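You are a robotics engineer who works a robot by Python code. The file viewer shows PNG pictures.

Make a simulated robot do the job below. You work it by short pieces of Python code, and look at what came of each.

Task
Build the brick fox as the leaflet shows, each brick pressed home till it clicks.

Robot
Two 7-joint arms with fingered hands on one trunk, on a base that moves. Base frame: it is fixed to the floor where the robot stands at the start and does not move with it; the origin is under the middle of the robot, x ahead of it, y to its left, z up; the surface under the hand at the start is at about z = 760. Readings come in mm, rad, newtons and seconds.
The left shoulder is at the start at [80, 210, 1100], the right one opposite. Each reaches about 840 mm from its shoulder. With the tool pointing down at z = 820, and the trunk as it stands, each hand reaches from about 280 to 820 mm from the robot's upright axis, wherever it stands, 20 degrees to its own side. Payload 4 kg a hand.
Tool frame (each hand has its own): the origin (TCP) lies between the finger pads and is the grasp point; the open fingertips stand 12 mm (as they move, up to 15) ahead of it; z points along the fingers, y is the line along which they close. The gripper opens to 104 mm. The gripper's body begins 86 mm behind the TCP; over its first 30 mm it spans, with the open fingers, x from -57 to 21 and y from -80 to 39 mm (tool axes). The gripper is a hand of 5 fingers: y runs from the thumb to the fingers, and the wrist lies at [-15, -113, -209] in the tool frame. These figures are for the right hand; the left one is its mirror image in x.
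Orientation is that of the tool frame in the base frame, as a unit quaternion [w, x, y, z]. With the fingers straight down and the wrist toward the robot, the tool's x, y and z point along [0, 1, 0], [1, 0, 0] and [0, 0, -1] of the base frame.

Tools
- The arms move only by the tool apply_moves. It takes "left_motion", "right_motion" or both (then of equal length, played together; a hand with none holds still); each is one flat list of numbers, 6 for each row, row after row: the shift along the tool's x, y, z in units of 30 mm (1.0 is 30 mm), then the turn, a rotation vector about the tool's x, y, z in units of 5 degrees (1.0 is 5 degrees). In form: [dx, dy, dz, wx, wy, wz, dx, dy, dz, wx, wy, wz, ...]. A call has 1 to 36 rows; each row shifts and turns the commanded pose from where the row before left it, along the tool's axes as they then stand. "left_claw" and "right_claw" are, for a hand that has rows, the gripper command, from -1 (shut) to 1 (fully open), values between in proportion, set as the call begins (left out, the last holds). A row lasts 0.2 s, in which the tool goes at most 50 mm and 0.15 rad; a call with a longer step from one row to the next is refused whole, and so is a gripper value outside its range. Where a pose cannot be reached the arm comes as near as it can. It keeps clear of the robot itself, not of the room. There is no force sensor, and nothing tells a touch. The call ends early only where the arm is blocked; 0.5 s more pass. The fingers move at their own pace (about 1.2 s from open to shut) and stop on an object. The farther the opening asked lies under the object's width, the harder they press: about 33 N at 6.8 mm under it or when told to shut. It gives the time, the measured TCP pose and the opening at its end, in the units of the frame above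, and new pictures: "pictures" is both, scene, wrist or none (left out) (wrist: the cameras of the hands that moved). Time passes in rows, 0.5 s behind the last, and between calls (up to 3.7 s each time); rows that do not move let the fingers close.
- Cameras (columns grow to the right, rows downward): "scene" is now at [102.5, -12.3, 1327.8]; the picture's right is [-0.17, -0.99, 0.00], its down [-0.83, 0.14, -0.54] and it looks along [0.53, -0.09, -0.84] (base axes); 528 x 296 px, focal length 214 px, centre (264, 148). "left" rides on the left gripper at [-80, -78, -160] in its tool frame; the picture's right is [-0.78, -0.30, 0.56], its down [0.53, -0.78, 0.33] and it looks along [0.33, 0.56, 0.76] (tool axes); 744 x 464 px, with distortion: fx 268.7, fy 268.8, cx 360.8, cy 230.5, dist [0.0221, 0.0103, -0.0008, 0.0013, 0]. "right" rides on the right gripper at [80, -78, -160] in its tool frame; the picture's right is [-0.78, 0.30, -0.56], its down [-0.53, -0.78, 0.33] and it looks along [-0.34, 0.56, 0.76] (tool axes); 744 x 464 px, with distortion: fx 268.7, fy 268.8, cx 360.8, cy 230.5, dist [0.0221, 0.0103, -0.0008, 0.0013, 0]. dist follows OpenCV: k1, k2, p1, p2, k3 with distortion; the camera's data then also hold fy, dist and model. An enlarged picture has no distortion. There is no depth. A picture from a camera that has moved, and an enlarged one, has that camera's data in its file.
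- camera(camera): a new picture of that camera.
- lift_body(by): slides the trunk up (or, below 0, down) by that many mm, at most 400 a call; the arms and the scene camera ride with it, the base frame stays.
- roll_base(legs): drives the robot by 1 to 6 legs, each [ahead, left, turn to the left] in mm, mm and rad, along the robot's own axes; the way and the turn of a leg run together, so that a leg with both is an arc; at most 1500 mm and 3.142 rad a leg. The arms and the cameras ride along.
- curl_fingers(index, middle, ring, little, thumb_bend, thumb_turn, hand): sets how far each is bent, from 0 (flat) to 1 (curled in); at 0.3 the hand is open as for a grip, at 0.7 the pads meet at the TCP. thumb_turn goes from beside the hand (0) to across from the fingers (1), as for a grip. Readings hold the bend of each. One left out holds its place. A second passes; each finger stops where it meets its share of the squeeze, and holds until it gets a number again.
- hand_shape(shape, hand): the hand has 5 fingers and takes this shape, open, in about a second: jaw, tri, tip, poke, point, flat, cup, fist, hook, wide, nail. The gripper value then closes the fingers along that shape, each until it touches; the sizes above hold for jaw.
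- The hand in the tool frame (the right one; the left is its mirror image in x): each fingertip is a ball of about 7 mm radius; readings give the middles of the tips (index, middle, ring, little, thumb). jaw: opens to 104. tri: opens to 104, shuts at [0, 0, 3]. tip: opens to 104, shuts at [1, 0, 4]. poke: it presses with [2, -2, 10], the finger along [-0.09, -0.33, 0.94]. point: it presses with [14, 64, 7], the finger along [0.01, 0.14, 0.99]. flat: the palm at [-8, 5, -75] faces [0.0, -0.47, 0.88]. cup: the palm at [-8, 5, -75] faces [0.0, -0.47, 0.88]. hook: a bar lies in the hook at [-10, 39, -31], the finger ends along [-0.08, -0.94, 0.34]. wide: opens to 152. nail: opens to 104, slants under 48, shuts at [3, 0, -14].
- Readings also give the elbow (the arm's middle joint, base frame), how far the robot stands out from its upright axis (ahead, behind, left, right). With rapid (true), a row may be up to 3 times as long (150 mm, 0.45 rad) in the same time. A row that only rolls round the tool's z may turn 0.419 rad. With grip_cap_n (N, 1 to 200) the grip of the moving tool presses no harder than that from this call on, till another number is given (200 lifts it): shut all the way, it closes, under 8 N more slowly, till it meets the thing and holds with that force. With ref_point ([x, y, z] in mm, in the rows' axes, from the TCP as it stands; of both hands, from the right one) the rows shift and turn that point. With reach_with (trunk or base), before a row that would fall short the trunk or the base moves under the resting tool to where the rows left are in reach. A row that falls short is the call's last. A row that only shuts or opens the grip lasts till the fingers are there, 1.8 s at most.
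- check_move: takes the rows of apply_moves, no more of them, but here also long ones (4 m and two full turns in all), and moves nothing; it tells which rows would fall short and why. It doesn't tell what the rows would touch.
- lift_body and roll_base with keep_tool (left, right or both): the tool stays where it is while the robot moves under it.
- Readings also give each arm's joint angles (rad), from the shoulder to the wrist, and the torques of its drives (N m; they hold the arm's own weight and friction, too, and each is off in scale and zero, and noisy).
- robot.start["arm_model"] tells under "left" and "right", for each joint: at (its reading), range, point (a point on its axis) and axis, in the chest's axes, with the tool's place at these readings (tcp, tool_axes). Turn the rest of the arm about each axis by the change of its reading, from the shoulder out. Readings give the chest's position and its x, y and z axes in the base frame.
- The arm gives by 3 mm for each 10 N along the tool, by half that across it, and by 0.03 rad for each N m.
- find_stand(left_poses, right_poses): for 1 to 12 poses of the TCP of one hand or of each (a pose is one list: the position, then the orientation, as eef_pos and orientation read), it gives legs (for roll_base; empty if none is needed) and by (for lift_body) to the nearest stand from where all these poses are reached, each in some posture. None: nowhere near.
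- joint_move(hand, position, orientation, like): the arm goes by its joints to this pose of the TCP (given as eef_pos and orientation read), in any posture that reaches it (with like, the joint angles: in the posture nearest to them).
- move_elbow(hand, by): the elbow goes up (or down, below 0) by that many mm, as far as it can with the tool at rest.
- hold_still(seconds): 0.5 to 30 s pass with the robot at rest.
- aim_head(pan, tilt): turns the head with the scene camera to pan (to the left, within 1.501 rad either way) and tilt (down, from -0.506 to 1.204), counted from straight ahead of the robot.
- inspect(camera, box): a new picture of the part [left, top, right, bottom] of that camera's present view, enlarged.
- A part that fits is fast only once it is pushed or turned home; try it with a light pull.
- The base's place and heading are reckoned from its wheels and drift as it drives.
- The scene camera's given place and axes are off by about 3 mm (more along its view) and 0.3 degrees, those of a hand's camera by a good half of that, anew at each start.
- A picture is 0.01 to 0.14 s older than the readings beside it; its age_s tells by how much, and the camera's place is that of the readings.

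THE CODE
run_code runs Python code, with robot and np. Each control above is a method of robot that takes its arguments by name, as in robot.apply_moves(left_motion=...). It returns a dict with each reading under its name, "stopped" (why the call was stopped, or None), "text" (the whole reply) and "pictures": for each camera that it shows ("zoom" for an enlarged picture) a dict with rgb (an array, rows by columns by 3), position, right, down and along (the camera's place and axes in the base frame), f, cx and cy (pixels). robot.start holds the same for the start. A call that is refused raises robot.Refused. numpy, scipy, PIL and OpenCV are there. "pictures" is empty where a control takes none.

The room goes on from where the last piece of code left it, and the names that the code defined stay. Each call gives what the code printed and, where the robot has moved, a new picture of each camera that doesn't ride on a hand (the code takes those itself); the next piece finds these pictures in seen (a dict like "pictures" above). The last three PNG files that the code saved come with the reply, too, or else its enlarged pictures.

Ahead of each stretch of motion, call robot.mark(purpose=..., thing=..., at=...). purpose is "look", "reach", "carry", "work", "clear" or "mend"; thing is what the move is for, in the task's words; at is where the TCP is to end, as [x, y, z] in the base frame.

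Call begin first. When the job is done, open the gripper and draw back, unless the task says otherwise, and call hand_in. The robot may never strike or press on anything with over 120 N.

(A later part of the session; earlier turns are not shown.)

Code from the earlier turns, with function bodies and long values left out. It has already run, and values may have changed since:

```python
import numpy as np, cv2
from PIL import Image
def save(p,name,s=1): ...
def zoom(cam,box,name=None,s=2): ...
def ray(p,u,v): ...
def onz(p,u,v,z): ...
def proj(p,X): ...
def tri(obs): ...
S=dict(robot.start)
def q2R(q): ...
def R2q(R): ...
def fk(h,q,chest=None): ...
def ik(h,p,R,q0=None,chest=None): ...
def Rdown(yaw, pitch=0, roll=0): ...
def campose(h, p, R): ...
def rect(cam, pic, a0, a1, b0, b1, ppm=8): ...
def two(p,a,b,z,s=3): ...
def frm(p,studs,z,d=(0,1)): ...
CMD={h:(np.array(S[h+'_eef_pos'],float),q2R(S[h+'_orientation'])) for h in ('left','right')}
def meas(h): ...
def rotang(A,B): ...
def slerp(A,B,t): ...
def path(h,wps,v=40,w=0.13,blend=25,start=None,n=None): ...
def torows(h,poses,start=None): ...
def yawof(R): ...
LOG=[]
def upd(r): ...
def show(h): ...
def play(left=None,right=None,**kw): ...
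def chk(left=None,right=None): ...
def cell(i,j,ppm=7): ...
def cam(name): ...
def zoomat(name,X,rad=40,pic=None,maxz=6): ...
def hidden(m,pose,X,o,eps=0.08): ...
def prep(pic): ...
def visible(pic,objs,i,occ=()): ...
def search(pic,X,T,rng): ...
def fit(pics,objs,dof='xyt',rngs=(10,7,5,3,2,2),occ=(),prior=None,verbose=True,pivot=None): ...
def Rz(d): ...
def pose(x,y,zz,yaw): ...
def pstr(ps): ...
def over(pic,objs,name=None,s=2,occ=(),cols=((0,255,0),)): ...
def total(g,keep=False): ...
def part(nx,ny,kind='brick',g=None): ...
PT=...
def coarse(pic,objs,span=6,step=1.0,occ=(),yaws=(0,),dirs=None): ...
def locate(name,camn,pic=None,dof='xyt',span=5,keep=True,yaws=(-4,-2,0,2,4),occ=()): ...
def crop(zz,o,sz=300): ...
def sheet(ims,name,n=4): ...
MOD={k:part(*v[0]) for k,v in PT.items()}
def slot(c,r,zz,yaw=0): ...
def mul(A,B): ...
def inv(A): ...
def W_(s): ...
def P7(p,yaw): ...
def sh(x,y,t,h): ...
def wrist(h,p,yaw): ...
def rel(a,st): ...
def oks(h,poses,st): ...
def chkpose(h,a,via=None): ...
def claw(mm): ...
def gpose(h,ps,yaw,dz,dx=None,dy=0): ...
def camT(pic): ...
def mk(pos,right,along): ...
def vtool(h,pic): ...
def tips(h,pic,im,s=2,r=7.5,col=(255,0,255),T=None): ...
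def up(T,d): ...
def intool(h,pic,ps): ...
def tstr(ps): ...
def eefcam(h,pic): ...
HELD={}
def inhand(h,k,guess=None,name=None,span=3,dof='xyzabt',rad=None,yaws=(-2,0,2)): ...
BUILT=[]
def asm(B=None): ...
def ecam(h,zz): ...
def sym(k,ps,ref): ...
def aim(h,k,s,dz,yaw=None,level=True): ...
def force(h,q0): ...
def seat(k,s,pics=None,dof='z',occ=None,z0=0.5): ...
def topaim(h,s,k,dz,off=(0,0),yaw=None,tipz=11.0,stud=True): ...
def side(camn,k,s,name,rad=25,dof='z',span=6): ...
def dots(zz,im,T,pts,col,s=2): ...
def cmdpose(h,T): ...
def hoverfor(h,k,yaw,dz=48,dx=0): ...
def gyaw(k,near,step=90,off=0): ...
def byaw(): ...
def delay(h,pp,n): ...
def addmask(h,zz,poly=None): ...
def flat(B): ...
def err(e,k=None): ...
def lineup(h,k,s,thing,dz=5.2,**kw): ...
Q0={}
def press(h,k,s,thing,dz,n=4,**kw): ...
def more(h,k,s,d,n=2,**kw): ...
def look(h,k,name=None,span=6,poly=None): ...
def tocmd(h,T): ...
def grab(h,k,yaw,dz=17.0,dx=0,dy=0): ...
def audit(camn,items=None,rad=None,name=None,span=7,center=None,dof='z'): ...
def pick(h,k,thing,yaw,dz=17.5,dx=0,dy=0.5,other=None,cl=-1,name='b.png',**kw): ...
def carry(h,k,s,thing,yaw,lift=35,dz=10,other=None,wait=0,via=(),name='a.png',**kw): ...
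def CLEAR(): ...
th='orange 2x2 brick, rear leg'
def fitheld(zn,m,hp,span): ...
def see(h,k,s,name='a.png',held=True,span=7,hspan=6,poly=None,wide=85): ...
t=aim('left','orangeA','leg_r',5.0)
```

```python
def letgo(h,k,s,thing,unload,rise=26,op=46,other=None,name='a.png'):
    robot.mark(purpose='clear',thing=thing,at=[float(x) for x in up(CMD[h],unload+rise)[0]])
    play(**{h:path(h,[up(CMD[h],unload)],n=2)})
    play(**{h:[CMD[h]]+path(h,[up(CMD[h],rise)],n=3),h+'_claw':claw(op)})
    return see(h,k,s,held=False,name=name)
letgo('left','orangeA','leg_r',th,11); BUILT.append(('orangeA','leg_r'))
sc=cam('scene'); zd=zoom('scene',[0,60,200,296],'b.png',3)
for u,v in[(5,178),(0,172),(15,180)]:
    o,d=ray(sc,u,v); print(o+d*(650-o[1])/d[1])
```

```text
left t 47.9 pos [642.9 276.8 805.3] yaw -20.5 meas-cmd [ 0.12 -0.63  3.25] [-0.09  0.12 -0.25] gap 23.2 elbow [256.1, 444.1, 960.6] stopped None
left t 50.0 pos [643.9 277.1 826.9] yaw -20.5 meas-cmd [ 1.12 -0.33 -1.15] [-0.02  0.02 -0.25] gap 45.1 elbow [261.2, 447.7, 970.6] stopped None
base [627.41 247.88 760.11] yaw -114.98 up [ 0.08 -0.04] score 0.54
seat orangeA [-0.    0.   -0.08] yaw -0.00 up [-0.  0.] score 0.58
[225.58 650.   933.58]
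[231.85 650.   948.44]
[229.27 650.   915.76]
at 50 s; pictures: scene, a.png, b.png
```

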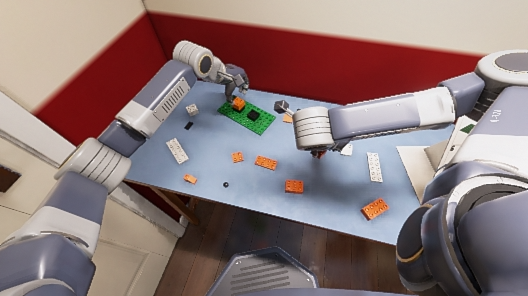

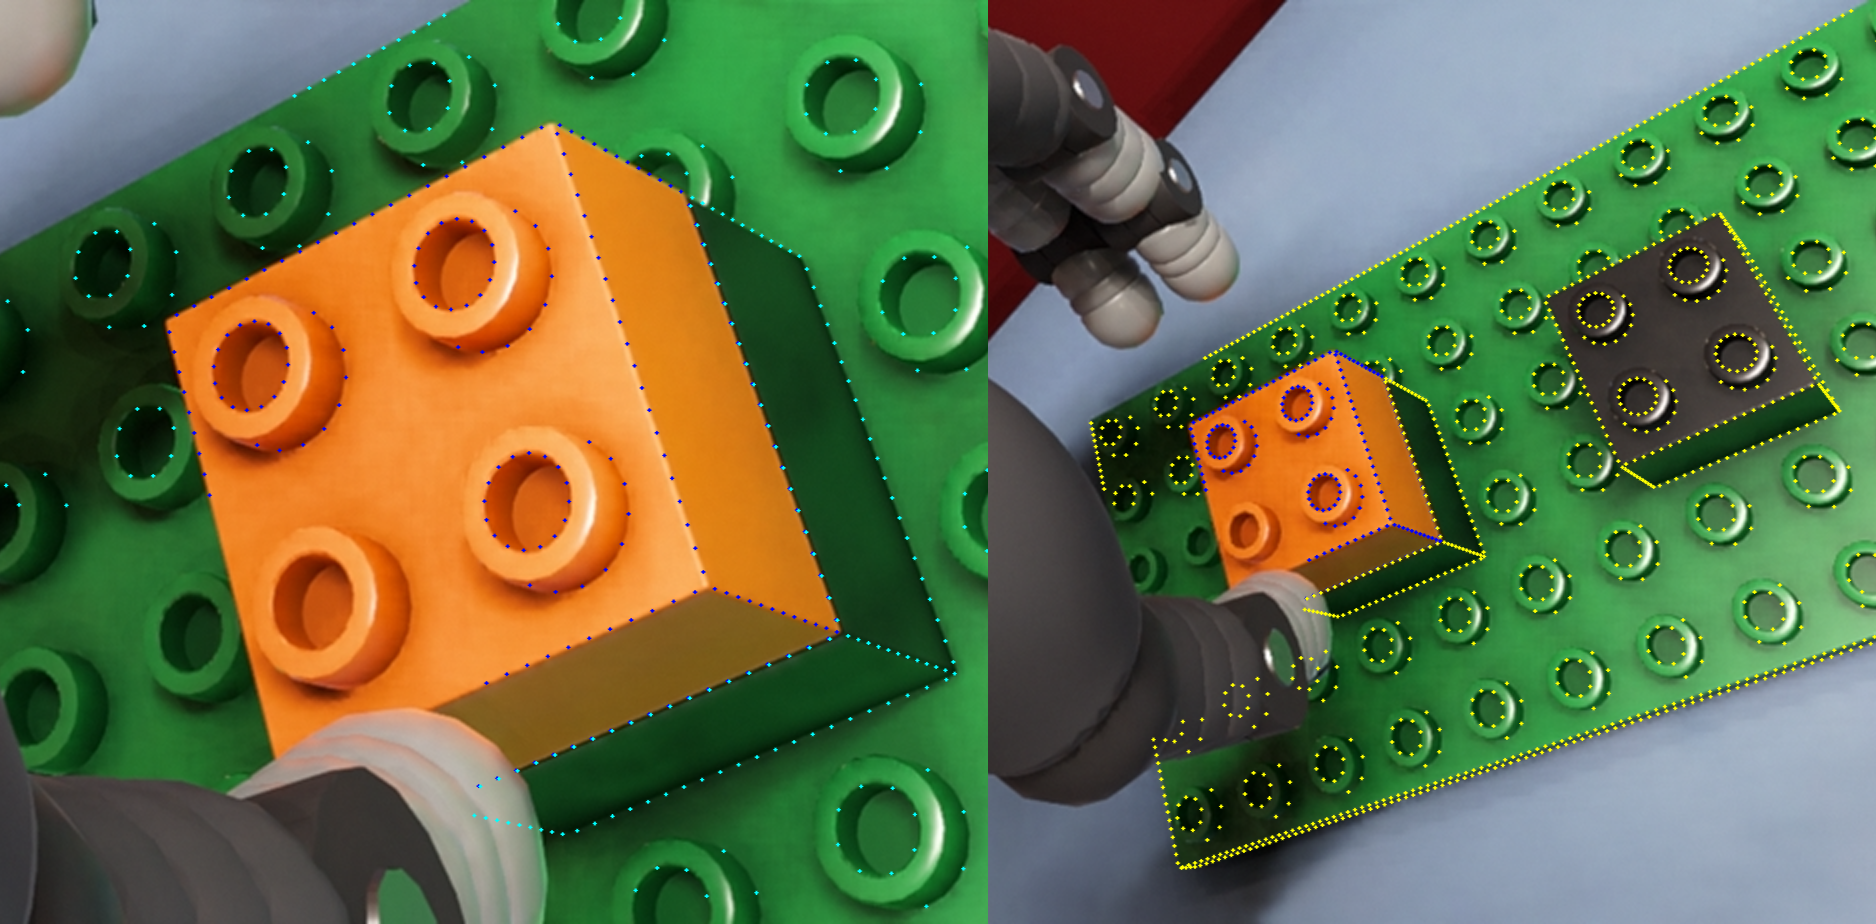

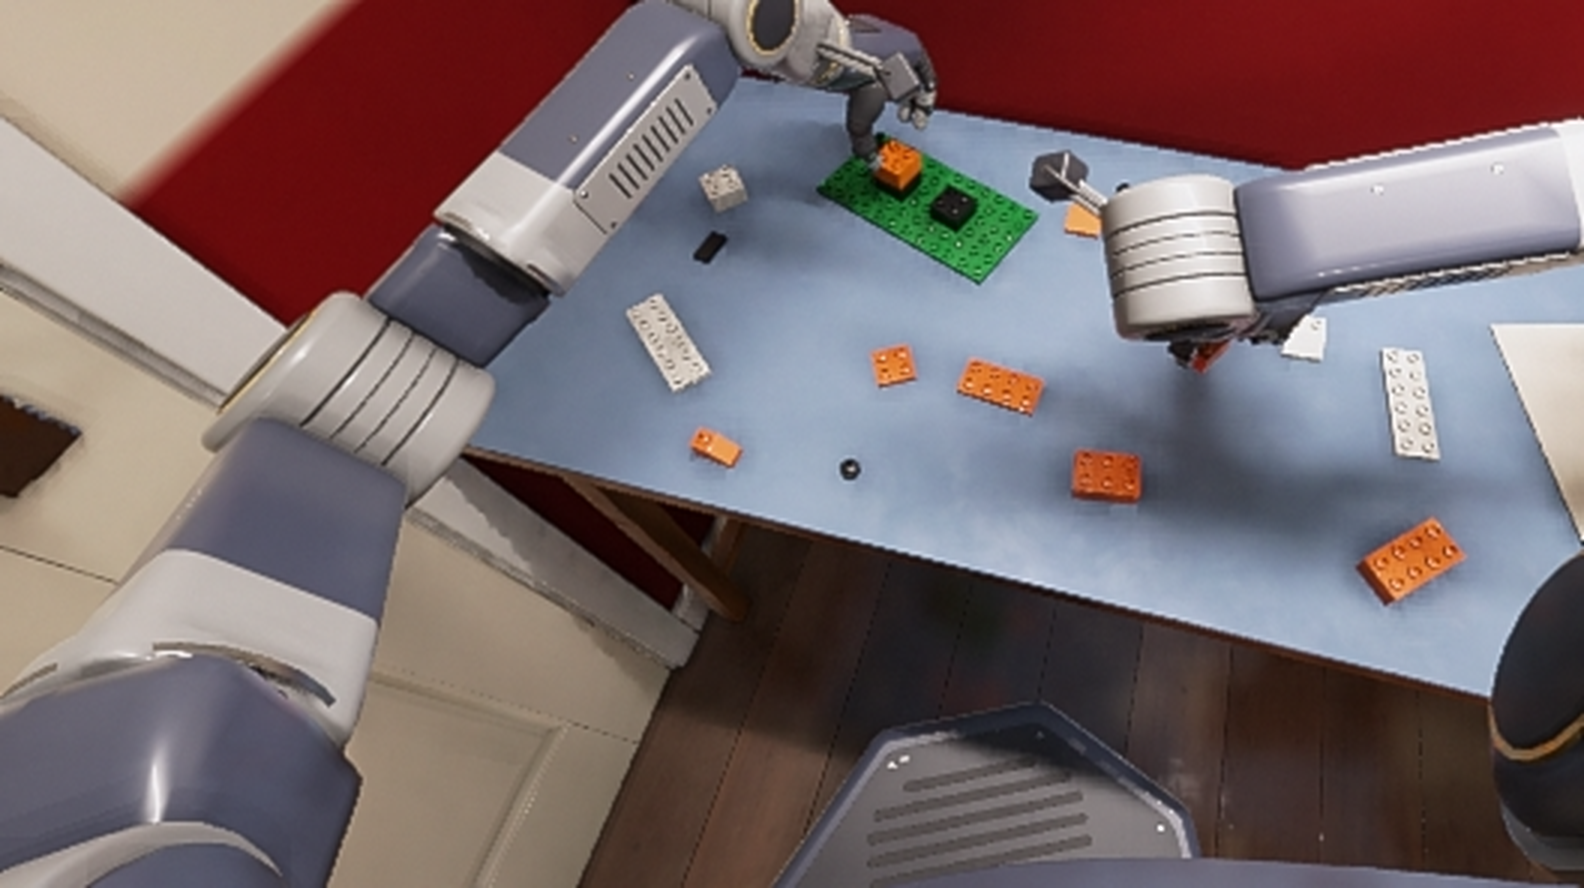

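```python
def elbows(h,pp,q=None):
    q=S[h+'_joint angles'] if q is None else q; out=[]
    for p,R in pp:
        q,e=ik(h,p,R,q); out.append(fk(h,q)[2][3])
    return np.array(out),q
for k,y in[('orangeA',-39.8),('wplateA',-42.8)]:
    tl=gpose('left',(np.array([450.,320,760]),None) if k=='orangeA' else PT[k][1],y,46 if k=='orangeA' else 20,dx=0)
    el,q=elbows('left',path('left',[up(CMD['left'],18),up(tl,15),tl],v=38,blend=14)); print(k,el[-1],el[:,1].max(),q)
for L in LOG:
    if 'left_elbow' in L: print(L['t'],L['left_eef_pos'],round(yawof(q2R(L['left_orientation']))),L['left_elbow'],L['stands out'],L['left_joint angles']) if L['t'] in(7.9,12.7,14.6,30.3,38.4,39.4,43.4,50.0) else 0
```

```text
orangeA [114.48 503.66 896.98] 506.7053185575845 [ 0.79  0.83 -1.22  1.73  1.07 -1.33 -0.37]
wplateA [ 80.37 511.55 895.57] 515.8843221981238 [ 0.95  0.83 -1.15  1.52  1.23 -1.38 -0.79]
7.9 [366.7, 191.2, 813.4] -52 [74.6, 391.6, 859.8] [429.0, 270.0, 462.0, 451.0] [1.492, 0.649, -1.433, 2.147, 1.084, -1.527, -0.475]
12.7 [369.7, 194.8, 851.4] -53 [102.5, 412.7, 877.1] [499.0, 270.0, 485.0, 473.0] [1.367, 0.757, -1.255, 2.154, 1.213, -1.592, -0.387]
14.6 [316.3, 386.6, 851.3] -33 [-8.1, 497.1, 878.1] [500.0, 270.0, 486.0, 473.0] [1.365, 0.759, -1.257, 2.152, 1.208, -1.592, -0.384]
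30.3 [642.9, 279.4, 789.9] -26 [262.5, 443.1, 958.0] [702.0, 270.0, 344.0, 497.0] [0.152, 1.108, -1.045, 0.941, 1.03, -1.023, -0.215]
38.4 [450.7, 320.5, 805.1] -40 [109.7, 502.2, 897.9] [539.0, 270.0, 453.0, 498.0] [0.787, 0.833, -1.229, 1.73, 1.068, -1.319, -0.361]
39.4 [450.6, 320.0, 778.6] -40 [102.2, 496.5, 886.3] [539.0, 270.0, 447.0, 497.0] [0.81, 0.773, -1.267, 1.698, 1.028, -1.274, -0.412]
43.4 [643.1, 275.5, 815.8] -22 [264.4, 441.5, 972.1] [697.0, 270.0, 342.0, 498.0] [0.141, 1.134, -1.051, 0.995, 0.944, -1.072, -0.044]
50.0 [643.9, 277.1, 826.9] -20 [261.2, 447.7, 970.6] [700.0, 270.0, 348.0, 498.0] [0.168, 1.133, -1.052, 1.052, 0.909, -1.065, -0.003]
at 50 s; pictures: none, as the robot has not moved
```

```python
tl=hoverfor('left','wplateA',gyaw('wplateA',-40),dz=55)
pl_=path('left',[up(CMD['left'],15),up(tl,15),tl],v=38,blend=12)
inhand('right','orangeB'); th='orange 2x2 brick, front leg'
e=carry('right','orangeB','leg_f',th,byaw()+90,lift=12,other={'left':pl_},wait=3)
```

```text
right orangeB in tool [-0.33 -0.71 15.17] yaw -89.78 up [0.4 0.6] score 0.46
every row is in reach
left fingertips at the last pose, as now bent (base frame): [[456.0, 401.0, 811.0], [467.0, 414.0, 811.0], [452.0, 451.0, 870.0], [458.0, 460.0, 877.0], [417.0, 449.0, 812.0]]
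right fingertips at the last pose, as now bent (base frame): [[637.0, 221.0, 808.0], [630.0, 204.0, 808.0], [600.0, 200.0, 877.0], [593.0, 190.0, 882.0], [597.0, 229.0, 808.0]]
left t 53.7 pos [441.7 428.2 814.2] yaw -42.6 meas-cmd [ 2.56 -0.25 -0.8 ] [-0.09  0.21  0.22] gap 45.4 elbow [86.0, 523.4, 914.4] stopped None
right t 53.7 pos [614.7 221.4 811.6] yaw -24.8 meas-cmd [-1.1   1.02  0.42] [-0.13 -0.03 -0.12] gap 22.0 elbow [476.4, -35.8, 1098.2] stopped None
base [628.96 248.62 760.1 ] yaw -115.05 up [-0.01  0.06] score 0.58
orangeB in tool [ 0.22 -1.02 14.96] yaw -90.50 up [0.24 0.72] score 0.53
orangeB rel. to slot [-1.55 -2.21 10.91] yaw 0.81 up [0.05 0.06]
at 54 s; pictures: scene, a.png
```

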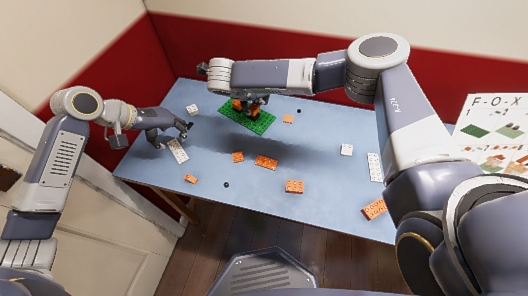

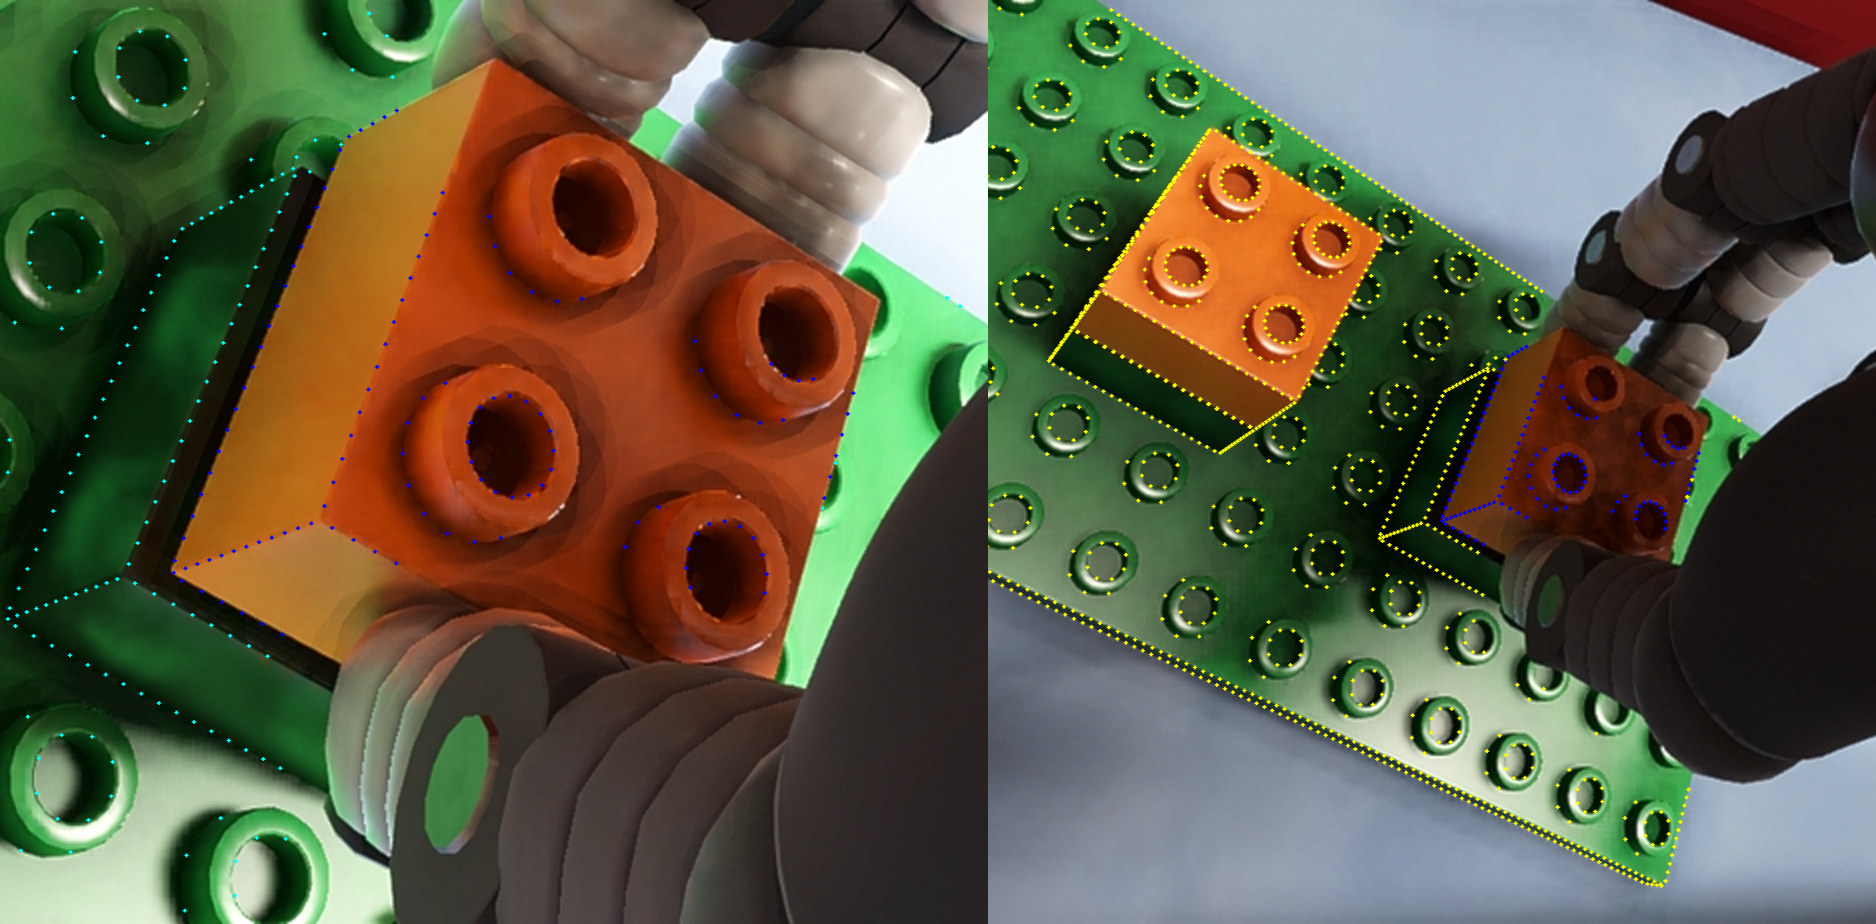

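```python
def settle(h,k,s,thing,dz=1.5,**kw):
    t=aim(h,k,s,6.0); Q0[h]=np.array(S[h+'_joint torques']); robot.mark(purpose='carry',thing=thing,at=[float(x) for x in up(t,dz-6)[0]])
    play(**{h:path(h,[t],n=2)+[up(t,(dz-6)/2),up(t,dz-6)]}); print('force',force(h,Q0[h])); return see(h,k,s,span=3,**kw)
def home(h,k,s,thing,d,n=5,**kw):
    robot.mark(purpose='work',thing=thing,at=[float(x) for x in W_(s)[0]+[0,0,HELD[h][0][2]]]); return more(h,k,s,d,n=n,**kw)
e=settle('right','orangeB','leg_f',th)
if err(e,'orangeB')<0.7 and e[0][2]<4.4: home('right','orangeB','leg_f',th,15); audit('left',[('orangeB','leg_f')])
```

```text
right t 54.7 pos [615.5 219.1 805.7] yaw -25.5 meas-cmd [-1.63  1.06  3.93] [-0.1  -0.15 -0.04] gap 22.1 elbow [477.9, -36.6, 1096.2] stopped None
force (array([0.42, 0.06, 2.72]), np.float64(3.1))
base [627.6  248.93 761.11] yaw -114.97 up [-0.17  0.03] score 0.57
orangeB in tool [ 0.43 -1.02 14.74] yaw -90.08 up [0.28 0.82] score 0.56
orangeB rel. to slot [-0.39  0.92  4.27] yaw -0.43 up [-0.05  0.14]
at 55 s; pictures: scene, a.png
```

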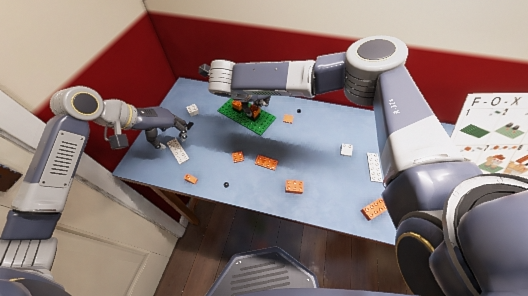

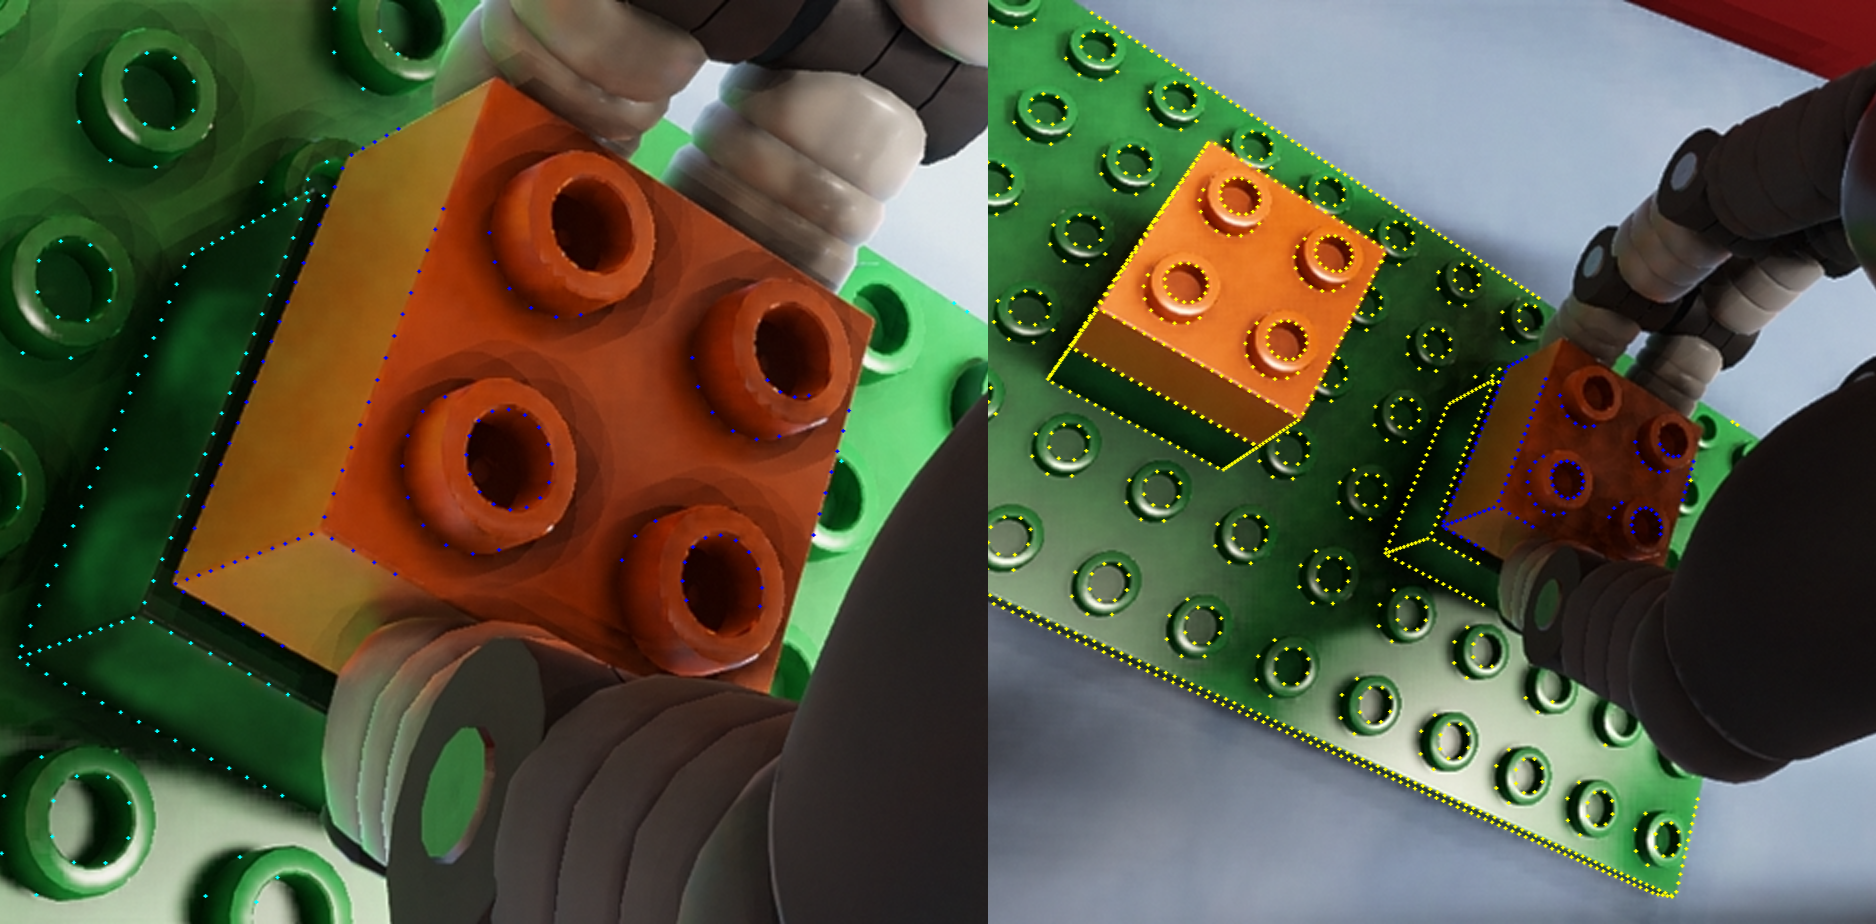

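```python
def nudge(h,k,s,e,lift=2.8,down=None,gain=1.0,**kw):
    """shift out the sideways error e with the load taken off"""
    T=W_(s); c,C=CMD[h]; E=meas(h); y=np.degrees(np.arctan2(e[1][1,0],e[1][0,0])) if MOD[k]['kind']!='round' else 0
    d=-gain*(T[1]@np.r_[e[0][:2],0]); P=T[0]+T[1]@e[0]; Q=Rz(-y*gain); d=d+Q@(E[0]-P)-(E[0]-P)
    t=(c+d,Q@C); down=lift if down is None else down
    play(**{h:[up((c+d*0.3,C),lift),up(t,lift),up(t,lift-down/2),up(t,lift-down)]}); print('force',force(h,Q0[h])); return see(h,k,s,span=3,**kw)
e=nudge('right','orangeB','leg_f',e,down=3.5)
if err(e,'orangeB')<0.6 and e[0][2]<4.4: home('right','orangeB','leg_f',th,14.5); audit('left',[('orangeB','leg_f')])
```

```text
right t 55.9 pos [616.3 218.8 803.7] yaw -25.0 meas-cmd [0.16 0.72 2.63] [-0.19 -0.21  0.  ] gap 22.4 elbow [475.8, -37.0, 1093.2] stopped None
force (array([-0.8 , -0.6 ,  5.84]), np.float64(5.1))
base [629.47 248.41 760.25] yaw -115.02 up [-0.23  0.02] score 0.57
orangeB in tool [ 0.45 -1.07 14.39] yaw -89.86 up [0.61 0.62] score 0.55
orangeB rel. to slot [-0.14 -0.14  3.49] yaw -0.13 up [-0.48 -0.12]
right t 57.0 pos [616.2 219.5 799.2] yaw -25.1 meas-cmd [ 0.06  1.42 12.63] [ 0.18 -0.38 -0.06] gap 23.1 elbow [474.4, -36.6, 1085.1] stopped None
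force (array([-3.95, -2.29, 24.96]), np.float64(21.4))
base [628.73 249.33 760.42] yaw -115.02 up [-0.01 -0.17] score 0.58
orangeB in tool [ 0.03 -1.26 13.57] yaw -90.07 up [0.61 0.87] score 0.52
orangeB rel. to slot [ 0.07  0.2  -0.32] yaw 0.02 up [-0.14 -0.14]
seat orangeB [ 0.    0.   -0.18] yaw -0.00 up [ 0. -0.] score 0.44
left base [627.5  248.05 760.41] yaw -114.95 up [-0.06  0.03] 0.54
seat orangeB [-0. -0. -0.] yaw -0.00 up [-0.  0.] score 0.32
at 57 s; pictures: scene, a.png
```

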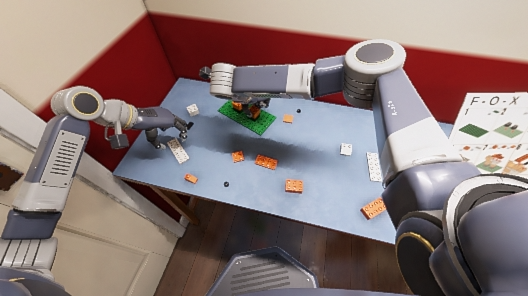

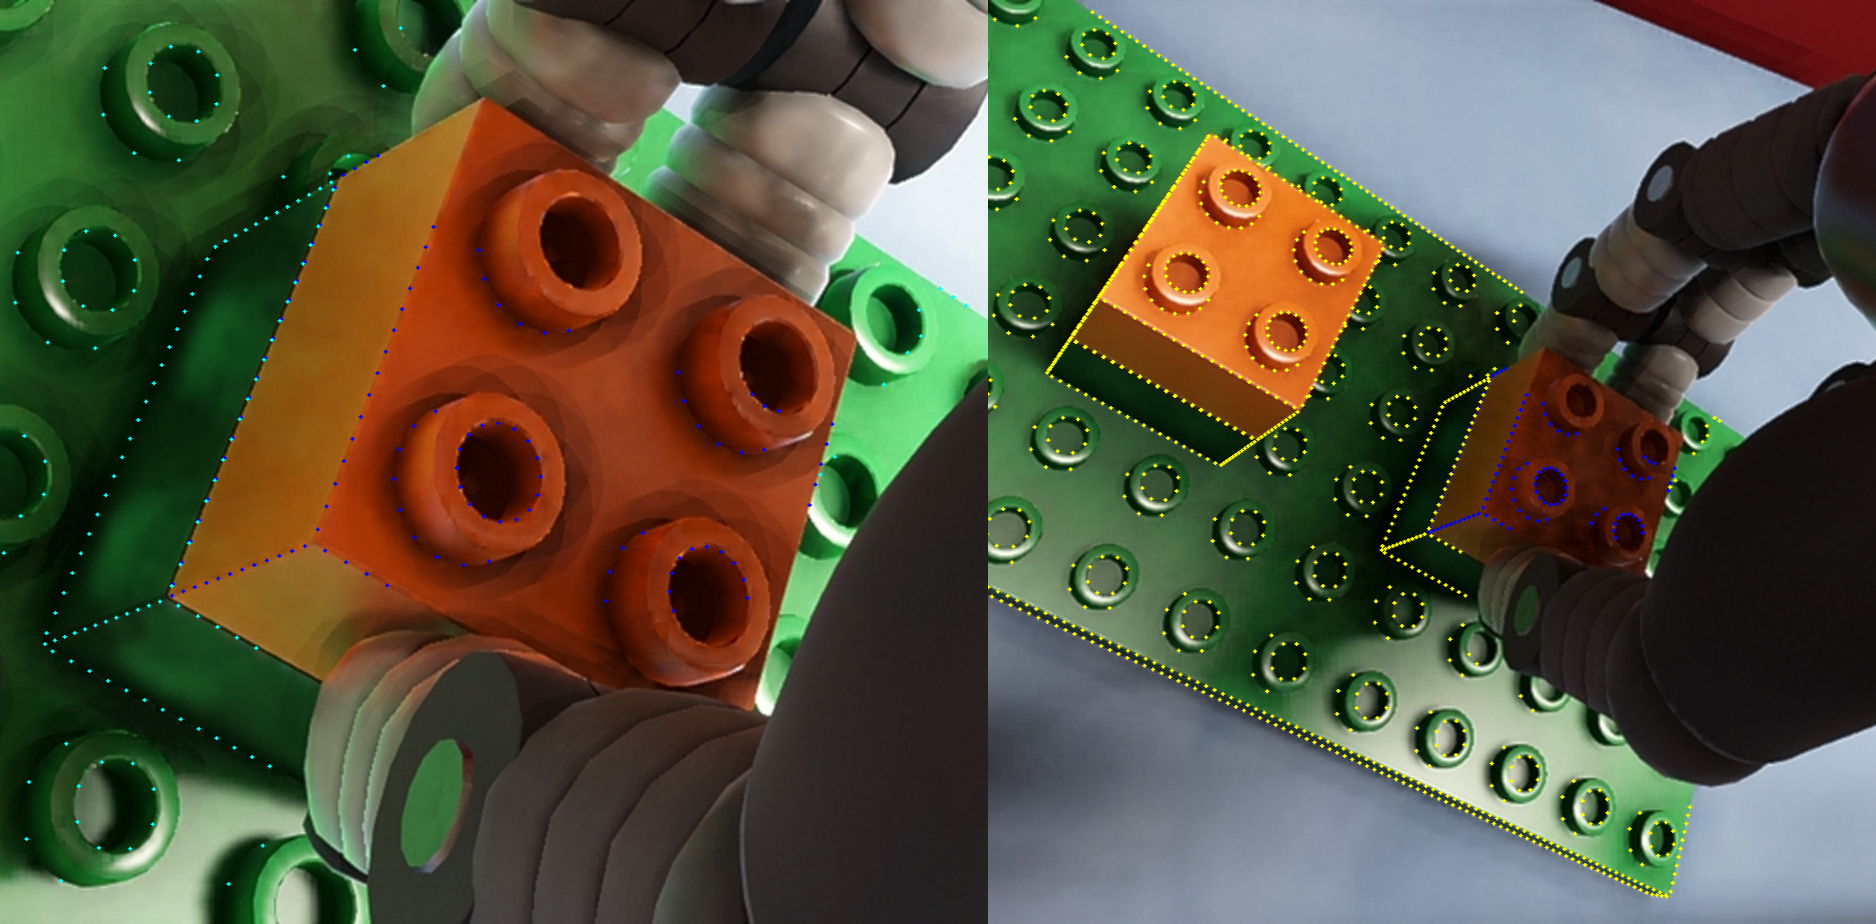

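```python
letgo('right','orangeB','leg_f',th,12); BUILT.append(('orangeB','leg_f'))
def topath(h,t,rise=20,over_=15,v=38,via=()):
    a=CMD[h]; top=max(CLEAR()+22,a[0][2]); 
    d=t[0][:2]-a[0][:2]; L=np.linalg.norm(d); f=min(0.5,90/L)
    return path(h,[(np.r_[a[0][:2],top+4],a[1]),(np.r_[a[0][:2]+d*f,top+6],slerp(a[1],t[1],f))]+list(via)+[up(t,over_),t],v=v,blend=14)
for y in (37.8,-142.2):
    t=hoverfor('right','o24',y,dz=46); pp=topath('right',t)+[up(t,-15),up(t,-30)]; print(y,len(pp)); chk(right=pp); el,q=elbows('right',pp); print(el[-1],q)
```

```text
right t 57.6 pos [616.  218.6 801.4] yaw -25.2 meas-cmd [-0.14  0.52  2.83] [-0.28  0.14 -0.16] gap 22.9 elbow [478.2, -38.6, 1086.4] stopped None
right t 59.7 pos [614.4 218.9 825.9] yaw -25.0 meas-cmd [-1.74  0.82  1.33] [-0.28  0.14  0.  ] gap 46.6 elbow [478.1, -39.0, 1102.0] stopped None
base [627.24 248.76 761.67] yaw -115.10 up [0.06 0.13] score 0.55
seat orangeB [-0.   -0.   -0.05] yaw 0.00 up [ 0. -0.] score 0.52
37.8 17
every row is in reach
right fingertips at the last pose, as now bent (base frame): [[373.0, -133.0, 772.0], [384.0, -146.0, 772.0], [365.0, -182.0, 832.0], [371.0, -192.0, 838.0], [330.0, -178.0, 773.0]]
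[ 187.17 -361.85 1241.27] [ 1.87  1.98 -2.57  2.29 -1.06 -0.06  2.32]
-142.2 20
every row is in reach
right fingertips at the last pose, as now bent (base frame): [[337.0, -184.0, 772.0], [326.0, -170.0, 772.0], [345.0, -134.0, 832.0], [339.0, -125.0, 838.0], [380.0, -139.0, 773.0]]
[ 195.96 -367.05  982.64] [ 1.81  1.12 -1.89  2.03  1.09 -2.01  3.  ]
at 60 s; pictures: scene, a.png
```

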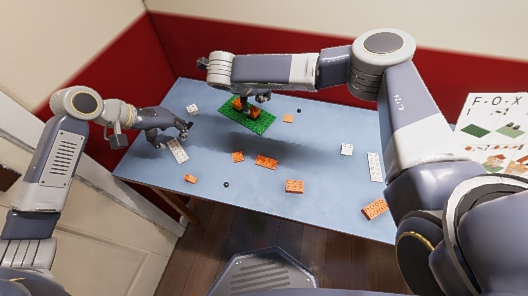

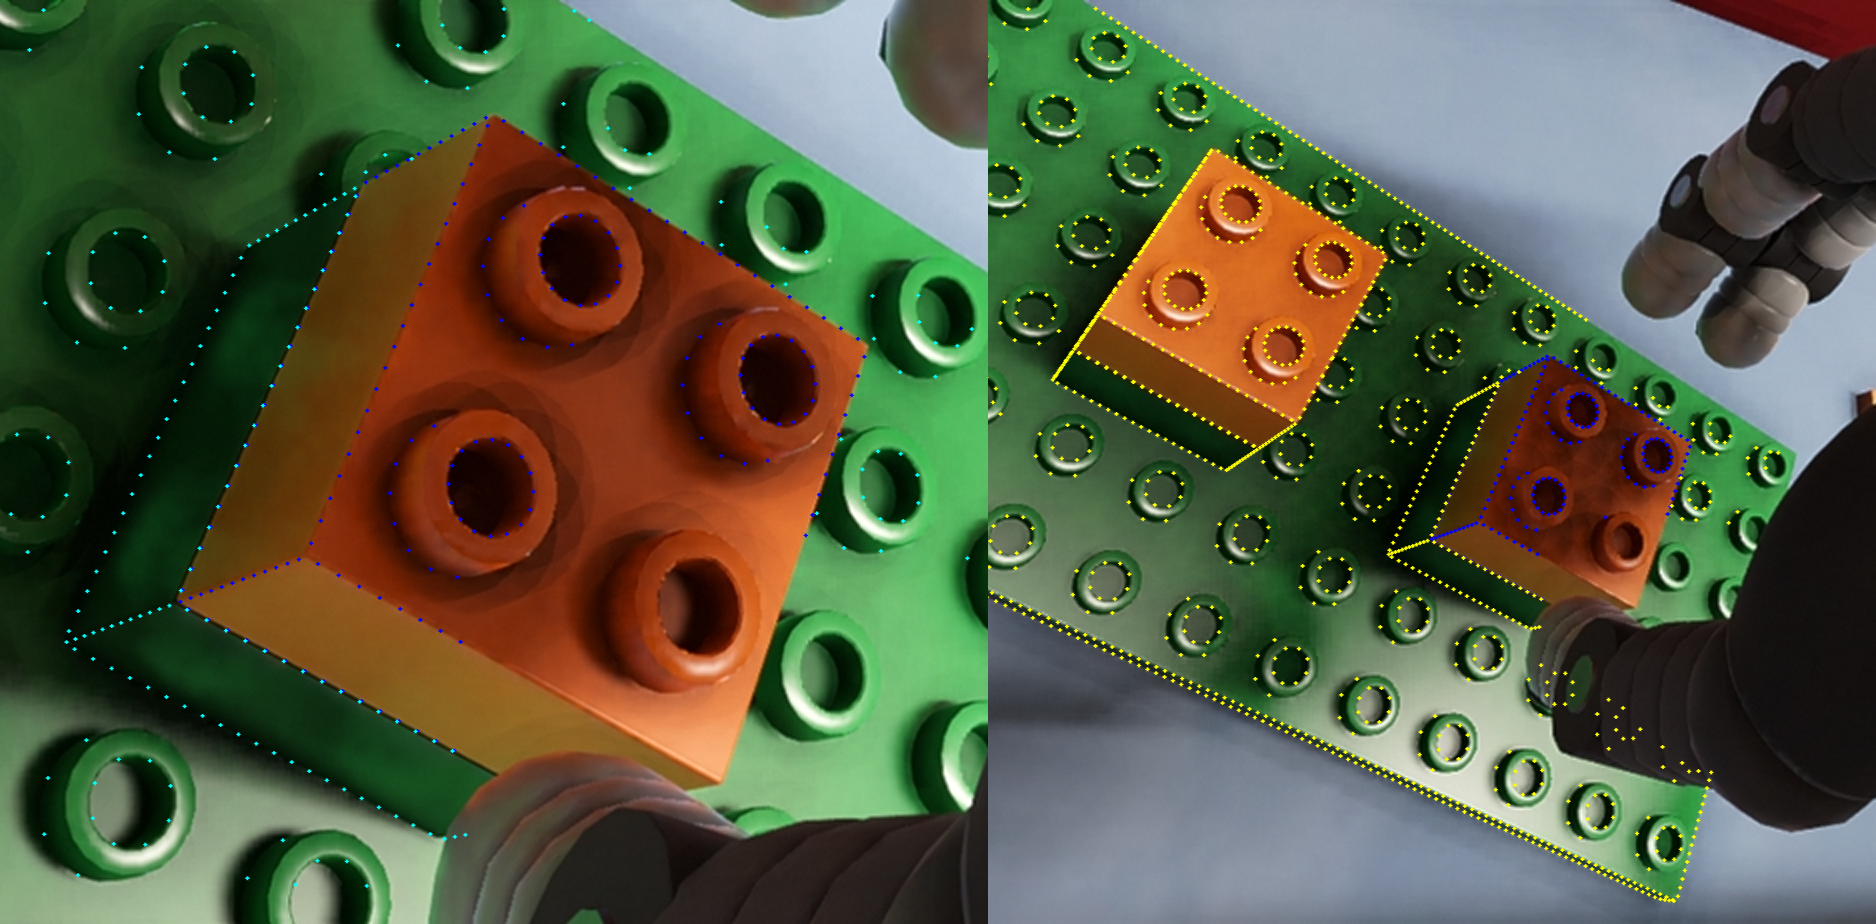

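```python
t=hoverfor('right','o24',37.8,dz=46); pr_=topath('right',t)
look('left','wplateA')
tl=tocmd('left',gpose('left',PT['wplateA'][1],gyaw('wplateA',-42),32,dx=0))
robot.mark(purpose='reach',thing='white 2x6 plate',at=[float(x) for x in tl[0]])
upd(robot.hand_shape(shape='nail',hand='left')); print(S['left_fingertips'],S['left_finger_gap'])
play(left=path('left',[tl],n=8),right=pr_,left_claw=claw(42)); print(S['left_fingertips'],S['left_bend'])
pp=ecam('left',cam('left')); zz=ecam('left',zoomat('left',meas('left')[0]+[0,0,-5],55,pp)); im=over(zz,[(MOD['wplateA'],PT['wplateA'][1])]); Image.fromarray(tips('left',zz,im)).save('a.png')
zz=zoomat('scene',meas('left')[0]+[0,0,0],45); Image.fromarray(tips('left',zz,over(zz,[],s=3),s=3,T=meas('left'))).save('b.png')
```

```text
left wplateA [439.96 428.54 762.21] yaw 47.04 up [0. 0.] moved 0.8 score 0.55
[[0.1, 54.9, 3.2], [9.7, -3.6, -44.5], [25.1, -6.7, -55.5], [36.7, -8.3, -61.3], [-0.3, -58.8, 2.2]] 100.0
left t 67.0 pos [437.3 429.3 794.8] yaw -43.1 meas-cmd [0.19 0.41 0.79] [-0.21 -0.09  0.11] gap 42.2 elbow [78.6, 518.4, 900.6] stopped None
right t 67.0 pos [ 354.7 -159.9  805.6] yaw 37.9 meas-cmd [-0.96 -1.25 -0.4 ] [ 0.1  -0.05  0.1 ] gap 46.6 elbow [79.6, -112.7, 819.7] stopped None
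[[-1.2, 28.0, -12.9], [9.3, -2.8, -47.9], [25.1, -6.7, -55.5], [35.8, -9.2, -62.6], [-1.3, -29.4, -13.8]] [0.63, 0.93, 0.95, 0.96, 0.41, 1.0]
at 67 s; pictures: scene, a.png, b.png
```

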